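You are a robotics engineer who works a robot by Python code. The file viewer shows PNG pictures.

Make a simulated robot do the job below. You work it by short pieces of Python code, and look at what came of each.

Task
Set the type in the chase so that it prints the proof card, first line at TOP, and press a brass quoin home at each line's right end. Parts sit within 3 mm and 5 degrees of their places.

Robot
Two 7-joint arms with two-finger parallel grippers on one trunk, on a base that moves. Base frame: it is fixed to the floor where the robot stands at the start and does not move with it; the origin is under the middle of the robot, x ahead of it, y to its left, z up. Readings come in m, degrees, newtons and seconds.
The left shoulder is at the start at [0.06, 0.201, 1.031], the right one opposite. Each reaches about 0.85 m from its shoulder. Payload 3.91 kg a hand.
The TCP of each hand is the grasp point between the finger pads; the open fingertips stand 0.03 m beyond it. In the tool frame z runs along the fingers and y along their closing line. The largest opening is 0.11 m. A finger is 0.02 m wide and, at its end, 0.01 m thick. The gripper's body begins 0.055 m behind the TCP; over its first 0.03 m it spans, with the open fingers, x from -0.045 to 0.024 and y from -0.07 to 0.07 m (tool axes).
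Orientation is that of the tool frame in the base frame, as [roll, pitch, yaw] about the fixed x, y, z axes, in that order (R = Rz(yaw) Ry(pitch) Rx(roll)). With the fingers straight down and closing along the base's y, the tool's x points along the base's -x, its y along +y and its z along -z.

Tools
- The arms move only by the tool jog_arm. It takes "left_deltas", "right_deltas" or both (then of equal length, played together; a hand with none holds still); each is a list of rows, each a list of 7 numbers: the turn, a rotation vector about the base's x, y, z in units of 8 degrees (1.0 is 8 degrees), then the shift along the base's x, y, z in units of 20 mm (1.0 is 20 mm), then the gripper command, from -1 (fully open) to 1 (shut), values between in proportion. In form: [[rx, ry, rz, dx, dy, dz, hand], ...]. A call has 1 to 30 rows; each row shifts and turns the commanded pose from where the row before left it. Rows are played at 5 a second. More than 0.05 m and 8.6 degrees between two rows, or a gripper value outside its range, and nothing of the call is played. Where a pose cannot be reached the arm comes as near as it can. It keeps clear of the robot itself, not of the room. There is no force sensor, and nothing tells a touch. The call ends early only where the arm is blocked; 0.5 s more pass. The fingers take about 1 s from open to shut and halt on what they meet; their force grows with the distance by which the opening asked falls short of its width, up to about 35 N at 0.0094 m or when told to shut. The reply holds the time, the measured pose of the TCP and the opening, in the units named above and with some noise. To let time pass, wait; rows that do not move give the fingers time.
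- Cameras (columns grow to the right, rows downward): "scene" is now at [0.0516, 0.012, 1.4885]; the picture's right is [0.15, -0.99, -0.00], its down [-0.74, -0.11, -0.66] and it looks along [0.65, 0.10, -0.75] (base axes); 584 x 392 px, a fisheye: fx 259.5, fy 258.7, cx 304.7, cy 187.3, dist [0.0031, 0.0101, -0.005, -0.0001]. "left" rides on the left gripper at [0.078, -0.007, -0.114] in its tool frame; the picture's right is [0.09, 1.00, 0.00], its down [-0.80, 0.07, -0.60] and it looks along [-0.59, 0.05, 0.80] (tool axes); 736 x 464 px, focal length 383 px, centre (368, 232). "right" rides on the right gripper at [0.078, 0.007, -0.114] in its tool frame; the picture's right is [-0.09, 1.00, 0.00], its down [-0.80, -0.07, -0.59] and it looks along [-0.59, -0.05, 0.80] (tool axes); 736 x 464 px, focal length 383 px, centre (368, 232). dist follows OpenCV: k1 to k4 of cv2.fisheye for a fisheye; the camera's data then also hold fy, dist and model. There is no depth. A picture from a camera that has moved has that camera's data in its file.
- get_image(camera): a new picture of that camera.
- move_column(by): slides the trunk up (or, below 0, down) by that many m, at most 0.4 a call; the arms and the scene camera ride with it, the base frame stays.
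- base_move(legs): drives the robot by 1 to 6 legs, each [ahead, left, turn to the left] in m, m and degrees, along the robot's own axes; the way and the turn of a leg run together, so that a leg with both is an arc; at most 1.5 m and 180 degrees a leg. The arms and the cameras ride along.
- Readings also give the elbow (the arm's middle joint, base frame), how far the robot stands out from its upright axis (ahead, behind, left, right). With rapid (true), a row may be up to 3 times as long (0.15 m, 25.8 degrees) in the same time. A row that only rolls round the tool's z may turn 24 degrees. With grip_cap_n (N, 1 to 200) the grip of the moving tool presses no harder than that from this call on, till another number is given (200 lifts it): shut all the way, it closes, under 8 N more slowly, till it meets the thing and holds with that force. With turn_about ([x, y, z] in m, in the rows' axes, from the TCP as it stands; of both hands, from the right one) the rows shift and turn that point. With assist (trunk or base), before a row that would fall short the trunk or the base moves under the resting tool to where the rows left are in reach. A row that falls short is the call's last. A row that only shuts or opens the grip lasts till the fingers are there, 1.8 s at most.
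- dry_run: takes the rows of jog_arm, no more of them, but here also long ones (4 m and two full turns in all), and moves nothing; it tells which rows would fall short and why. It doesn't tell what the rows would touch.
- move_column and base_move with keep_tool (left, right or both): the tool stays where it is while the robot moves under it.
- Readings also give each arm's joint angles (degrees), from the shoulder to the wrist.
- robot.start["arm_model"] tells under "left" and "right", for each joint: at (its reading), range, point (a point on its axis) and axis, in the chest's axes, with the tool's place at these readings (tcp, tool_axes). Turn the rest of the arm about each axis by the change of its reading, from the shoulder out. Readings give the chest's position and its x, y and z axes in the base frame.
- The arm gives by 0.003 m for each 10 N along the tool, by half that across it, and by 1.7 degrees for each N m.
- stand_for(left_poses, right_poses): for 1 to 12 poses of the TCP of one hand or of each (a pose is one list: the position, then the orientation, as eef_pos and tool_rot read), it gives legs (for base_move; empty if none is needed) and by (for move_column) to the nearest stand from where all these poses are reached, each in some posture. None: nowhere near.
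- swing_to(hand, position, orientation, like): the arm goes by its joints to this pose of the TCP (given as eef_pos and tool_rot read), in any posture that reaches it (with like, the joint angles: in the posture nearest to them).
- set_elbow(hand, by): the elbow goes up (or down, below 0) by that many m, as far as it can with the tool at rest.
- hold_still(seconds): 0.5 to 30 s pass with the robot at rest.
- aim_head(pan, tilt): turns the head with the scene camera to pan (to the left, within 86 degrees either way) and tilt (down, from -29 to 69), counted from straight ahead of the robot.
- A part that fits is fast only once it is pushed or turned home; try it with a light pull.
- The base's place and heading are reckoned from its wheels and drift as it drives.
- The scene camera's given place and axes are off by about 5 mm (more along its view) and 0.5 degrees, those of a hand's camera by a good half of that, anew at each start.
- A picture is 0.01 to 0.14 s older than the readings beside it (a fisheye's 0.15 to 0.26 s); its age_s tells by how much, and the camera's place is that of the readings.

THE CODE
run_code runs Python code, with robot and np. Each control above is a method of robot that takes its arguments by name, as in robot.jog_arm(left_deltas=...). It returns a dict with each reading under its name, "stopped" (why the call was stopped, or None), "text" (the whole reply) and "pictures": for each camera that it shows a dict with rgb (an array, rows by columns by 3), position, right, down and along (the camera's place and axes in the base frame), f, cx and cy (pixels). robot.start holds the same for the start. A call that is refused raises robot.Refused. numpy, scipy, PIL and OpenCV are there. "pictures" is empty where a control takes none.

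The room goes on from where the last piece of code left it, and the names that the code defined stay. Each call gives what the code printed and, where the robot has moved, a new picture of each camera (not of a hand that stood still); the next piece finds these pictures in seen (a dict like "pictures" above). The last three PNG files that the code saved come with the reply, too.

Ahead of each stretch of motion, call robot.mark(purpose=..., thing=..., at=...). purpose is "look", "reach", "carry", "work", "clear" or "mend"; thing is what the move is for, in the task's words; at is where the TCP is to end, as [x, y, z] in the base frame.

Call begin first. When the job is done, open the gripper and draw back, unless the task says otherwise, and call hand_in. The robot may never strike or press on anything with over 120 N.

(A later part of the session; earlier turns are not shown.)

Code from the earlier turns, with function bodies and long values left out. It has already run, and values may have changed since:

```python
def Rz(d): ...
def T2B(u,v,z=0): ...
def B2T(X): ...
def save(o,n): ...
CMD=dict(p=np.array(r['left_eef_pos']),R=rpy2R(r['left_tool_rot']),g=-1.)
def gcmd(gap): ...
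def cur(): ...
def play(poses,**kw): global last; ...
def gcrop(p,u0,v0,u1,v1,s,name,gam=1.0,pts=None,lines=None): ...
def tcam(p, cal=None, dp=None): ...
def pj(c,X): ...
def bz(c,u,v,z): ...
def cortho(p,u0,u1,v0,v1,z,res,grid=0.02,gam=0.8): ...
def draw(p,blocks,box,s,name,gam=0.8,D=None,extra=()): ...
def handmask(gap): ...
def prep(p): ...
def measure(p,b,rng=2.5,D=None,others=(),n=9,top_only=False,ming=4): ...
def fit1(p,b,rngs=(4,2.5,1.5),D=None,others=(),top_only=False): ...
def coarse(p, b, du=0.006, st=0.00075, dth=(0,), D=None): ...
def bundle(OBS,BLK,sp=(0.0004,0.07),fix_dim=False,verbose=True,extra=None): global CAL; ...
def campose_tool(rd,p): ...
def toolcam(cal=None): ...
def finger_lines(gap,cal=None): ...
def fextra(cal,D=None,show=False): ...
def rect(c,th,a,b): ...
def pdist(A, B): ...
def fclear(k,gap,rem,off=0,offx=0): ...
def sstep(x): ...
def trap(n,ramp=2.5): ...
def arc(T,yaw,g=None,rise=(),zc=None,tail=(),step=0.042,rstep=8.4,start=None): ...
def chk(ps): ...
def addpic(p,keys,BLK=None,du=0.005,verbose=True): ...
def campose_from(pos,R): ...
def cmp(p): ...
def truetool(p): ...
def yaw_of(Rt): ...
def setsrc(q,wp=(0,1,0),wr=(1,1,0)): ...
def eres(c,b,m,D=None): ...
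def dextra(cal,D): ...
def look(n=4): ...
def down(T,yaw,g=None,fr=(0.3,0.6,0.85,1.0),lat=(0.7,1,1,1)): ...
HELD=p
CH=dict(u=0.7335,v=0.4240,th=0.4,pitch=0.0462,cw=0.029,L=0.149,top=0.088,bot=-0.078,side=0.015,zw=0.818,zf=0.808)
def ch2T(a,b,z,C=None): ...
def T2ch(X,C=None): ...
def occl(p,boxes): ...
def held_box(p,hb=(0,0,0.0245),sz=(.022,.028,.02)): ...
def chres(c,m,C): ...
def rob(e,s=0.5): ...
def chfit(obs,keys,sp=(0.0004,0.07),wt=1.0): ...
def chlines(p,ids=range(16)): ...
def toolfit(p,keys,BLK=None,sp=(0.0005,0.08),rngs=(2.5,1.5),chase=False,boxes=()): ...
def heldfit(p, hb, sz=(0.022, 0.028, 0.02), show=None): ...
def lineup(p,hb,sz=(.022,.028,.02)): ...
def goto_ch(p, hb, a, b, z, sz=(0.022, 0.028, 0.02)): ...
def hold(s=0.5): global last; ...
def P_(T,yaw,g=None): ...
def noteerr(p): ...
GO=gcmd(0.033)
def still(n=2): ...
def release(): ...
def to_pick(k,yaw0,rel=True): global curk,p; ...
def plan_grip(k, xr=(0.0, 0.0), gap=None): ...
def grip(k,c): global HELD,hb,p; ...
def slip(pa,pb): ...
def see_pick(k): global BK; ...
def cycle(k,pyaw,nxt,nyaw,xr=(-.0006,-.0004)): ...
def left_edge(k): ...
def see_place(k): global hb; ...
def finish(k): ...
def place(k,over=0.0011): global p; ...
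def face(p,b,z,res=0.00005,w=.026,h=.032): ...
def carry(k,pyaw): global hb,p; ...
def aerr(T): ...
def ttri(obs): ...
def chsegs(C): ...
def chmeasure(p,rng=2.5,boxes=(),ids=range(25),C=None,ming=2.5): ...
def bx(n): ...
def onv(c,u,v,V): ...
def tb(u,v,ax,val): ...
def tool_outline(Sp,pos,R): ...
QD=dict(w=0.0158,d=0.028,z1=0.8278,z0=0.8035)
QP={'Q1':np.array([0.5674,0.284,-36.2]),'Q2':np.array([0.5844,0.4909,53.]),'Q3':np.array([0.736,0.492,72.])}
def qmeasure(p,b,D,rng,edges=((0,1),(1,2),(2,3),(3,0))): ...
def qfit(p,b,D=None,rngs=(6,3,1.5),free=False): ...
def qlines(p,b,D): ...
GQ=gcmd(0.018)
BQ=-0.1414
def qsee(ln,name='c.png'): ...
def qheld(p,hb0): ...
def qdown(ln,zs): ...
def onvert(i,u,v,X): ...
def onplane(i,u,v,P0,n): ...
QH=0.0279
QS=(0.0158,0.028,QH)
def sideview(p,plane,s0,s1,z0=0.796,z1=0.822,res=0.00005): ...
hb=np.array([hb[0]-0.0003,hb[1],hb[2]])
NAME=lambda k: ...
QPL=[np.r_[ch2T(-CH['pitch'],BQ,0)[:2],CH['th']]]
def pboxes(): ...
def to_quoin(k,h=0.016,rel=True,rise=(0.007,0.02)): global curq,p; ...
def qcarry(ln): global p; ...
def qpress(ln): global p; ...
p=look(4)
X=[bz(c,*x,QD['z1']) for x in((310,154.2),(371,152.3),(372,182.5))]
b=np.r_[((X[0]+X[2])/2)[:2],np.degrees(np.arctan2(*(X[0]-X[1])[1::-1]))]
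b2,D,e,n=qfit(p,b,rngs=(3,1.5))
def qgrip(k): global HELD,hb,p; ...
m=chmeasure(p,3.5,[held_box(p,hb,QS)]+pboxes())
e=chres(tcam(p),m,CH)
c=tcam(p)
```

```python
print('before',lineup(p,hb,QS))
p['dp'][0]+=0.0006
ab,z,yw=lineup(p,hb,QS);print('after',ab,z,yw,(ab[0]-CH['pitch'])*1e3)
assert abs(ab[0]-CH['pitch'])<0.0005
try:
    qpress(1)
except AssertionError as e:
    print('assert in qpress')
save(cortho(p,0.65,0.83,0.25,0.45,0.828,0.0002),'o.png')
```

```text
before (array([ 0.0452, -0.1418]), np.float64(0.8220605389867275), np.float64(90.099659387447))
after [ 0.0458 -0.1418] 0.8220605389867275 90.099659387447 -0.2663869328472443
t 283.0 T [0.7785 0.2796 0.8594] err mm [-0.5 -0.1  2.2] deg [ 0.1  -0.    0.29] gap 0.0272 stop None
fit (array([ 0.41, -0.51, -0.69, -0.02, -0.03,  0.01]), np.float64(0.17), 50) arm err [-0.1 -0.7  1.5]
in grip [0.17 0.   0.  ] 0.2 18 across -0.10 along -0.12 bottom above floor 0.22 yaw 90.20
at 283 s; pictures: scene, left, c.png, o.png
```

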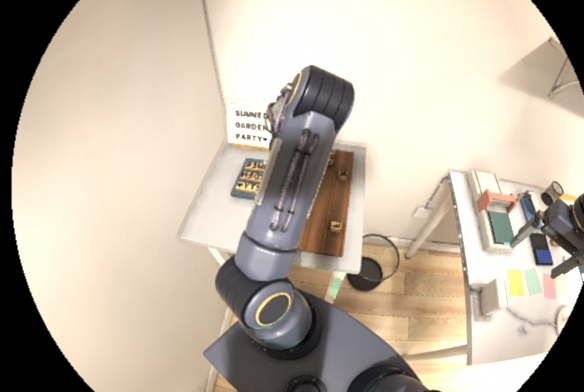

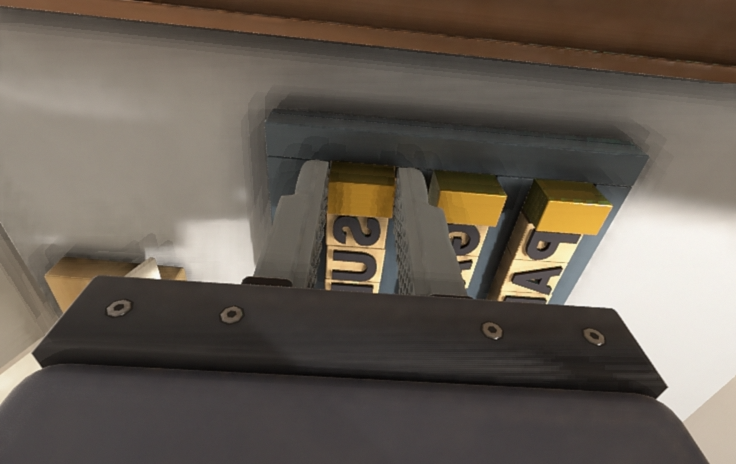

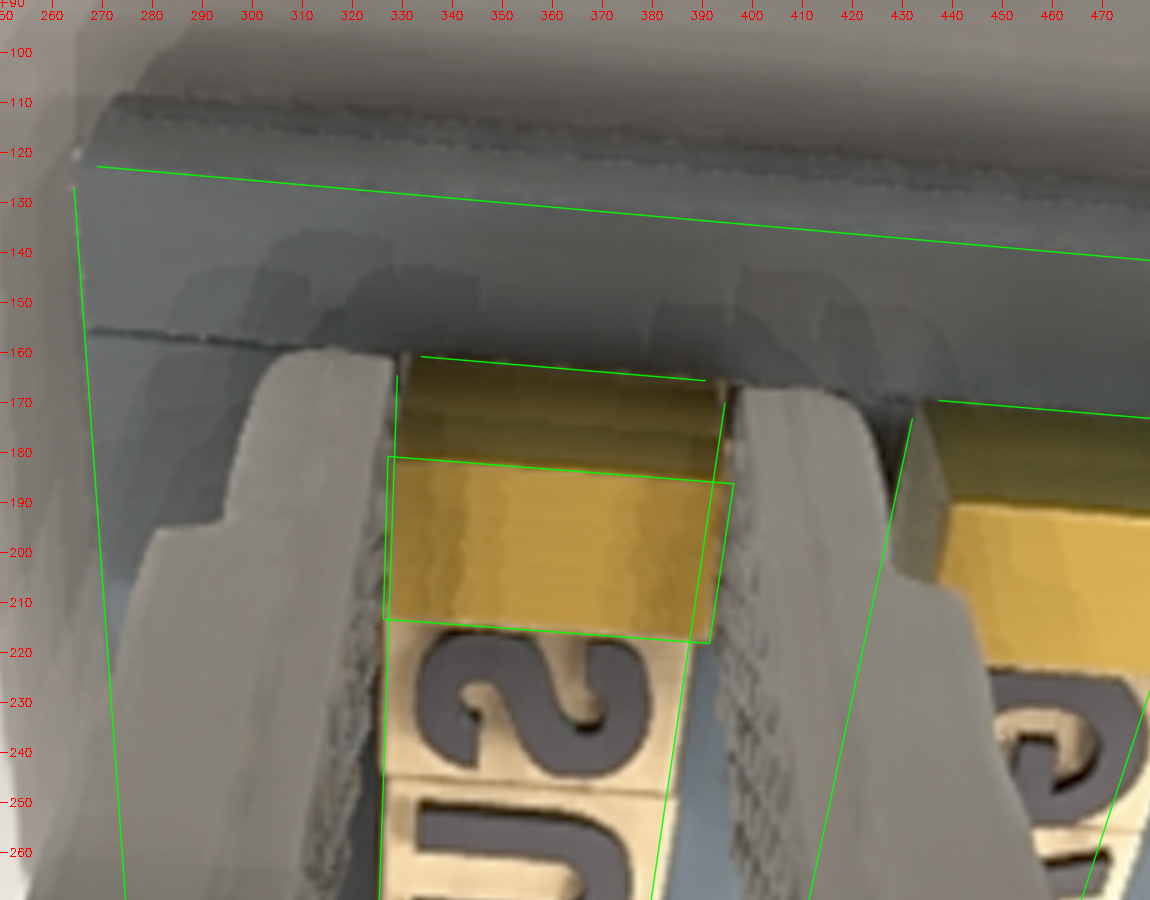

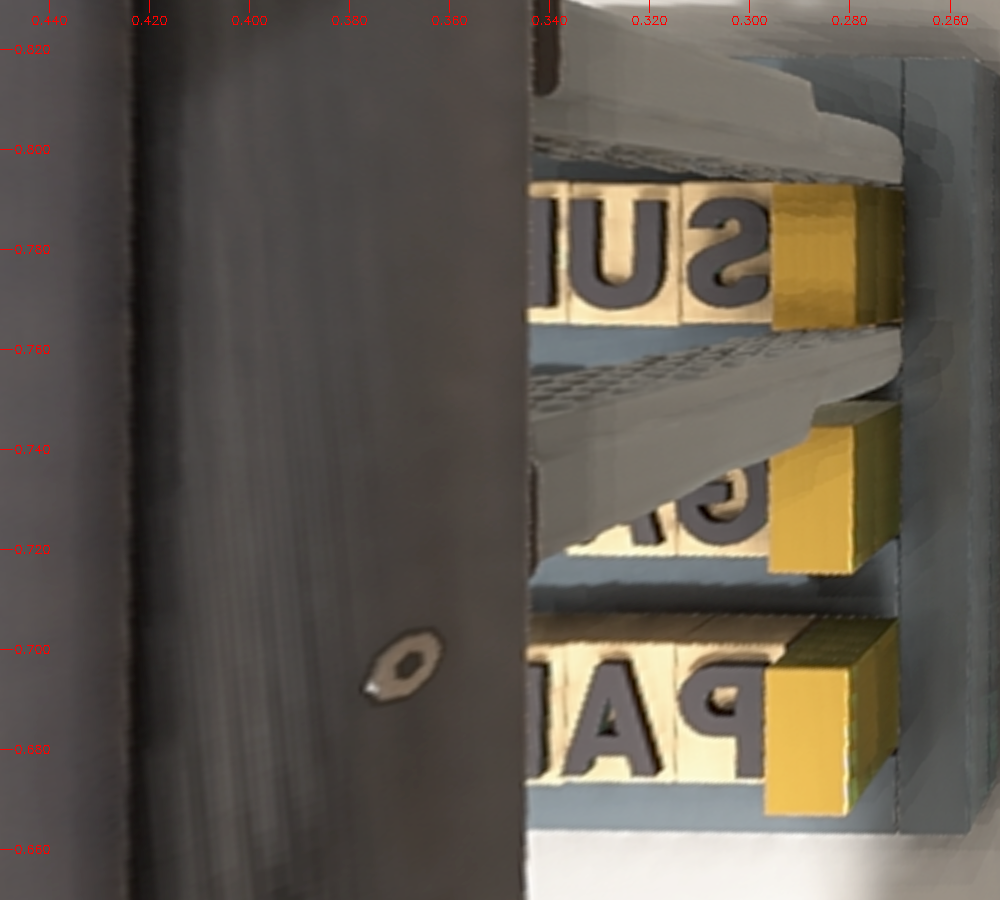

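```python
p0,y0=cur()
goal=[0.715,0.29,1.0]
ps=[P_(p0,y0,GO)]
g0=CMD['g'];CMD['g']=GO
rest=arc(goal,90,gcmd(0.07),rise=(0.009,0.026,0.05))
CMD['g']=g0
print([ (B2T(a).round(3),round(g,2)) for a,b,g in ps+rest])
print(chk(ps+rest))
```

```text
[(array([0.779, 0.28 , 0.857]), 0.4), (array([0.779, 0.28 , 0.866]), 0.4), (array([0.779, 0.28 , 0.883]), 0.4), (array([0.779, 0.28 , 0.907]), 0.4), (array([0.768, 0.281, 0.923]), -0.27), (array([0.747, 0.285, 0.954]), -0.27), (array([0.726, 0.288, 0.985]), -0.27), (array([0.715, 0.29 , 1.   ]), -0.27)]
None
at 283 s; pictures: scene
```

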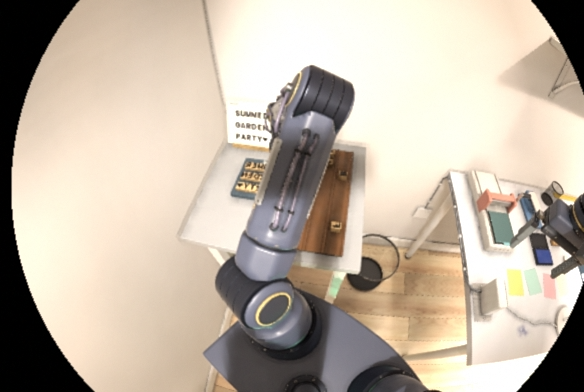

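```python
goal=[0.73,0.27,0.99]
robot.mark(purpose='clear',thing='brass quoin',at=T2B(*goal).tolist())
p0,y0=cur()
play([P_(p0,y0,GO)])
assert last['left_finger_gap']>0.031
play(arc(goal,90,-1,rise=(0.009,0.026,0.05)))
p=look(8)
save(cortho(p,0.65,0.83,0.24,0.46,0.828,0.0002),'o.png')
```

```text
t 283.9 T [0.7797 0.2782 0.8592] err mm [ 0.6 -1.5  2. ] deg [ 0.1  -0.    0.19] gap 0.0331 stop None
t 285.9 T [0.7289 0.2671 0.9899] err mm [-1.1 -2.9 -0.1] deg [ 0.1 -0.2 -0. ] gap 0.1101 stop None
at 286 s; pictures: scene, left, o.png
```

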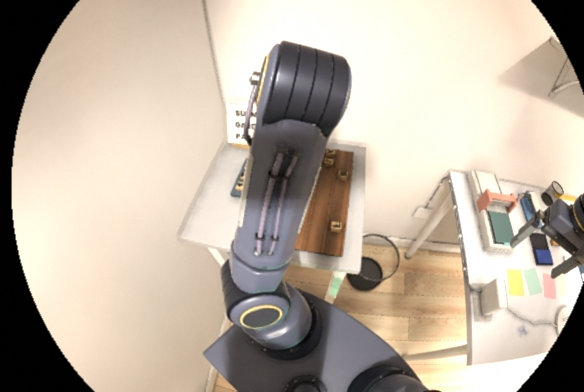

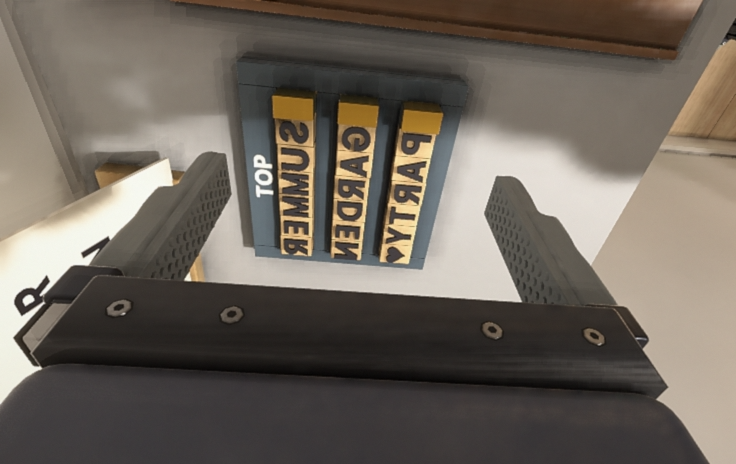

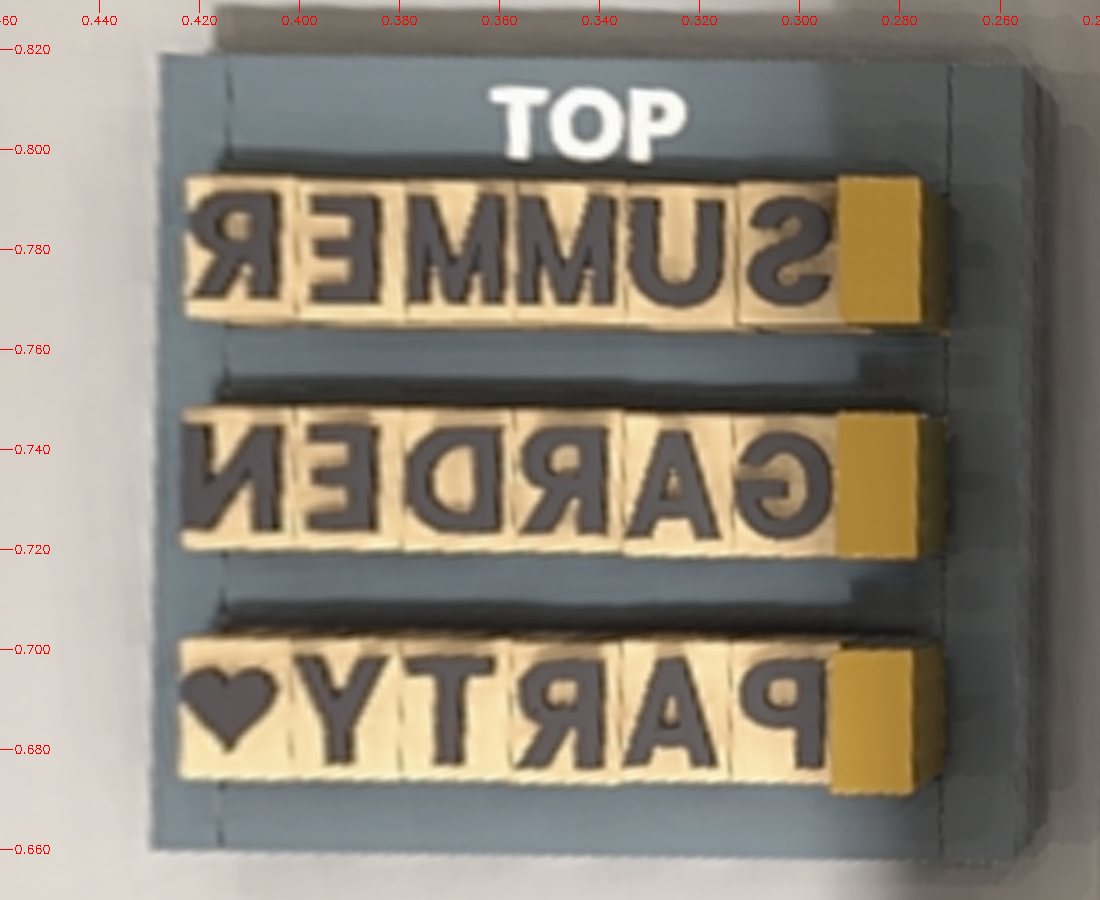

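```python
print(toolfit(p,[],chase=True,boxes=pboxes(),sp=(.002,.2),rngs=(4,2.5,1.5)))
im=cortho(p,0.65,0.83,0.24,0.46,0.828,0.0002,False)
im=np.array(im)
save(np.ascontiguousarray(im[:,::-1]),'m.png')
print(QPL)
gcrop(p,225,45,480,280,4,'c.png',0.8,lines=chlines(p))
```

```text
(array([ 0.35,  0.51,  0.6 ,  0.07, -0.03,  0.16]), np.float64(0.07), 114)
[array([ 0.687 ,  0.2835, -0.4884]), array([ 0.733 ,  0.2831, -0.4884]), array([ 0.7791,  0.2827, -0.4884])]
at 286 s; pictures: m.png, c.png
```

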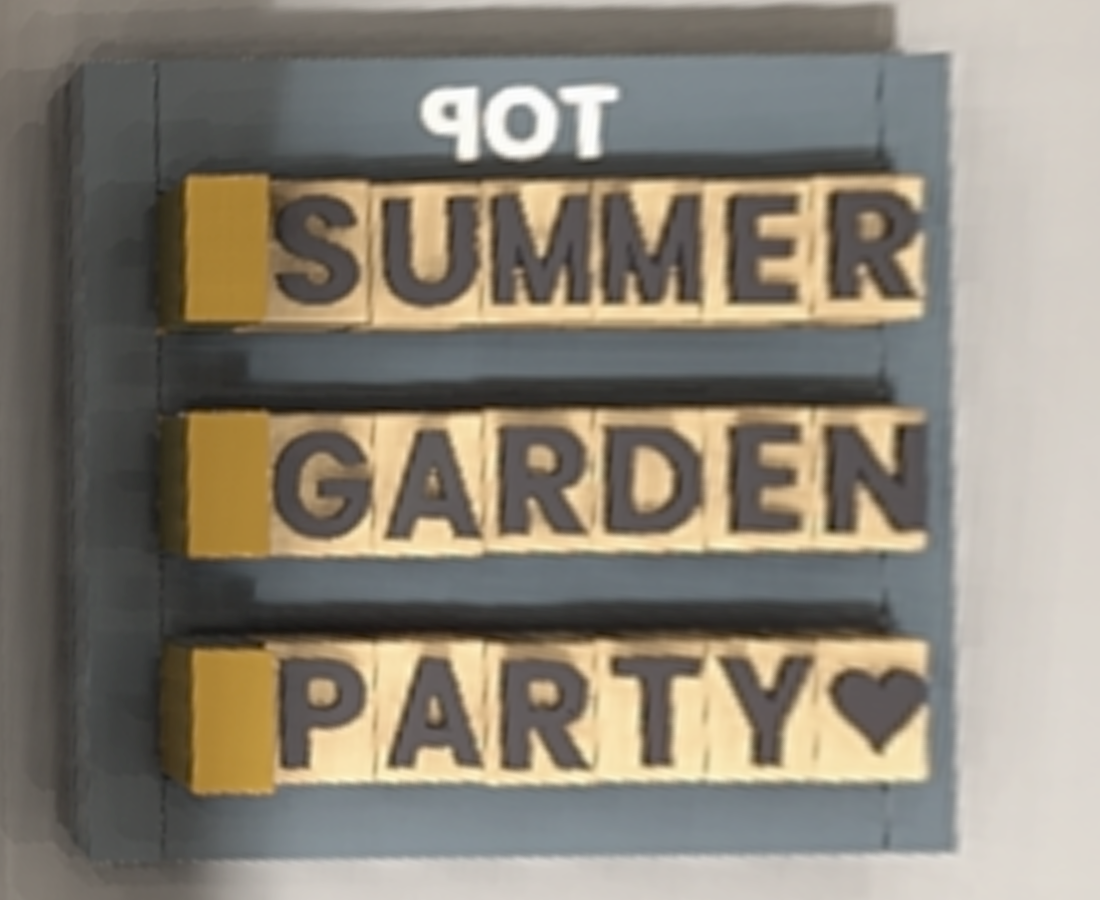

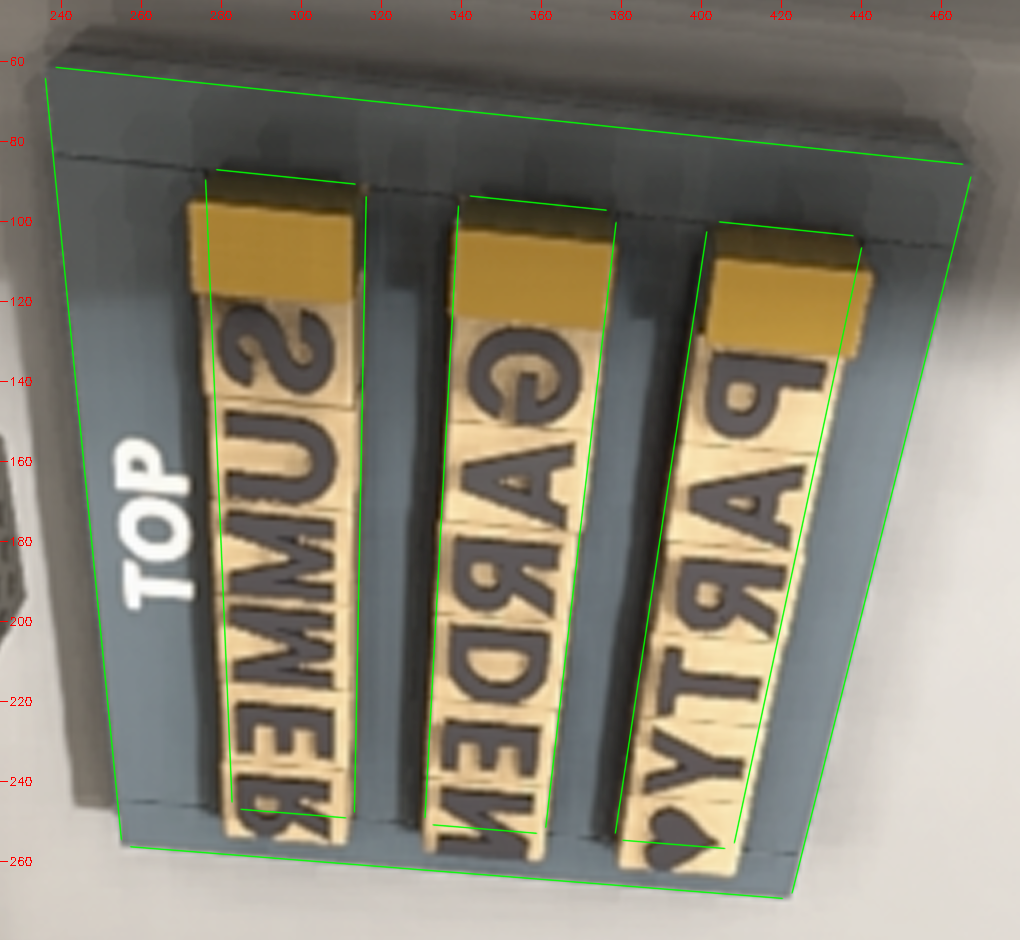

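```python
print(QD,QH,CH['zf']+QH)
for ln,b in zip((-1,0,1),QPL):
    for free in (False,True):
        b2,D,e,n=qfit(p,b,dict(QD,z1=CH['zf']+QH,z0=CH['zw']),rngs=(3,2,1.5),free=free)
        ab=T2ch(np.r_[b2[:2],0])
        print(ln,free,'across %.2f along %.2f yaw %.2f top %.2f w %.2f'%((ab[0]-ln*CH['pitch'])*1e3,(ab[1]-BQ)*1e3,b2[2]-CH['th'],(D['z1']-CH['zf']-QH)*1e3,D['w']*1e3),e,n)
s=robot.get_image(camera='scene')['pictures']['scene']['rgb']
import cv2
save(cv2.resize(s[80:290,170:390],None,fx=4.5,fy=4.5,interpolation=cv2.INTER_CUBIC),'s.png')
```

```text
{'w': 0.0158, 'd': 0.028, 'z1': 0.8278, 'z0': 0.8} 0.0279 0.8358710897325787
-1 False across 0.01 along 0.57 yaw 1.08 top 0.00 w 15.80 0.13 36
-1 True across 0.10 along 0.69 yaw 0.23 top 0.40 w 16.62 0.09 36
0 False across 0.03 along -0.05 yaw -0.17 top 0.00 w 15.80 0.2 36
0 True across 0.03 along -0.94 yaw -0.01 top 2.90 w 16.05 0.12 36
1 False across -0.10 along -0.03 yaw 0.13 top 0.00 w 15.80 0.2 36
1 True across -0.50 along -0.83 yaw -0.16 top 2.43 w 16.03 0.09 36
at 286 s; pictures: s.png
```

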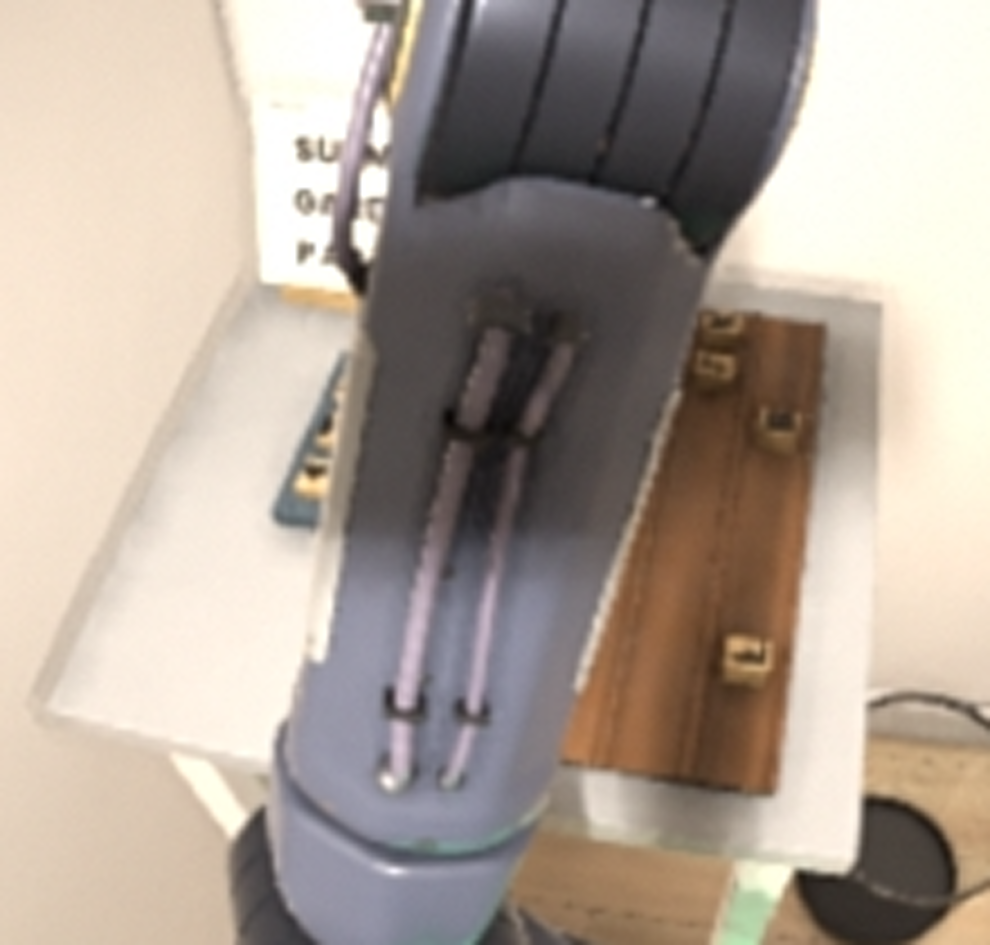

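Request:
hand_in()

```text
Handed in.
```

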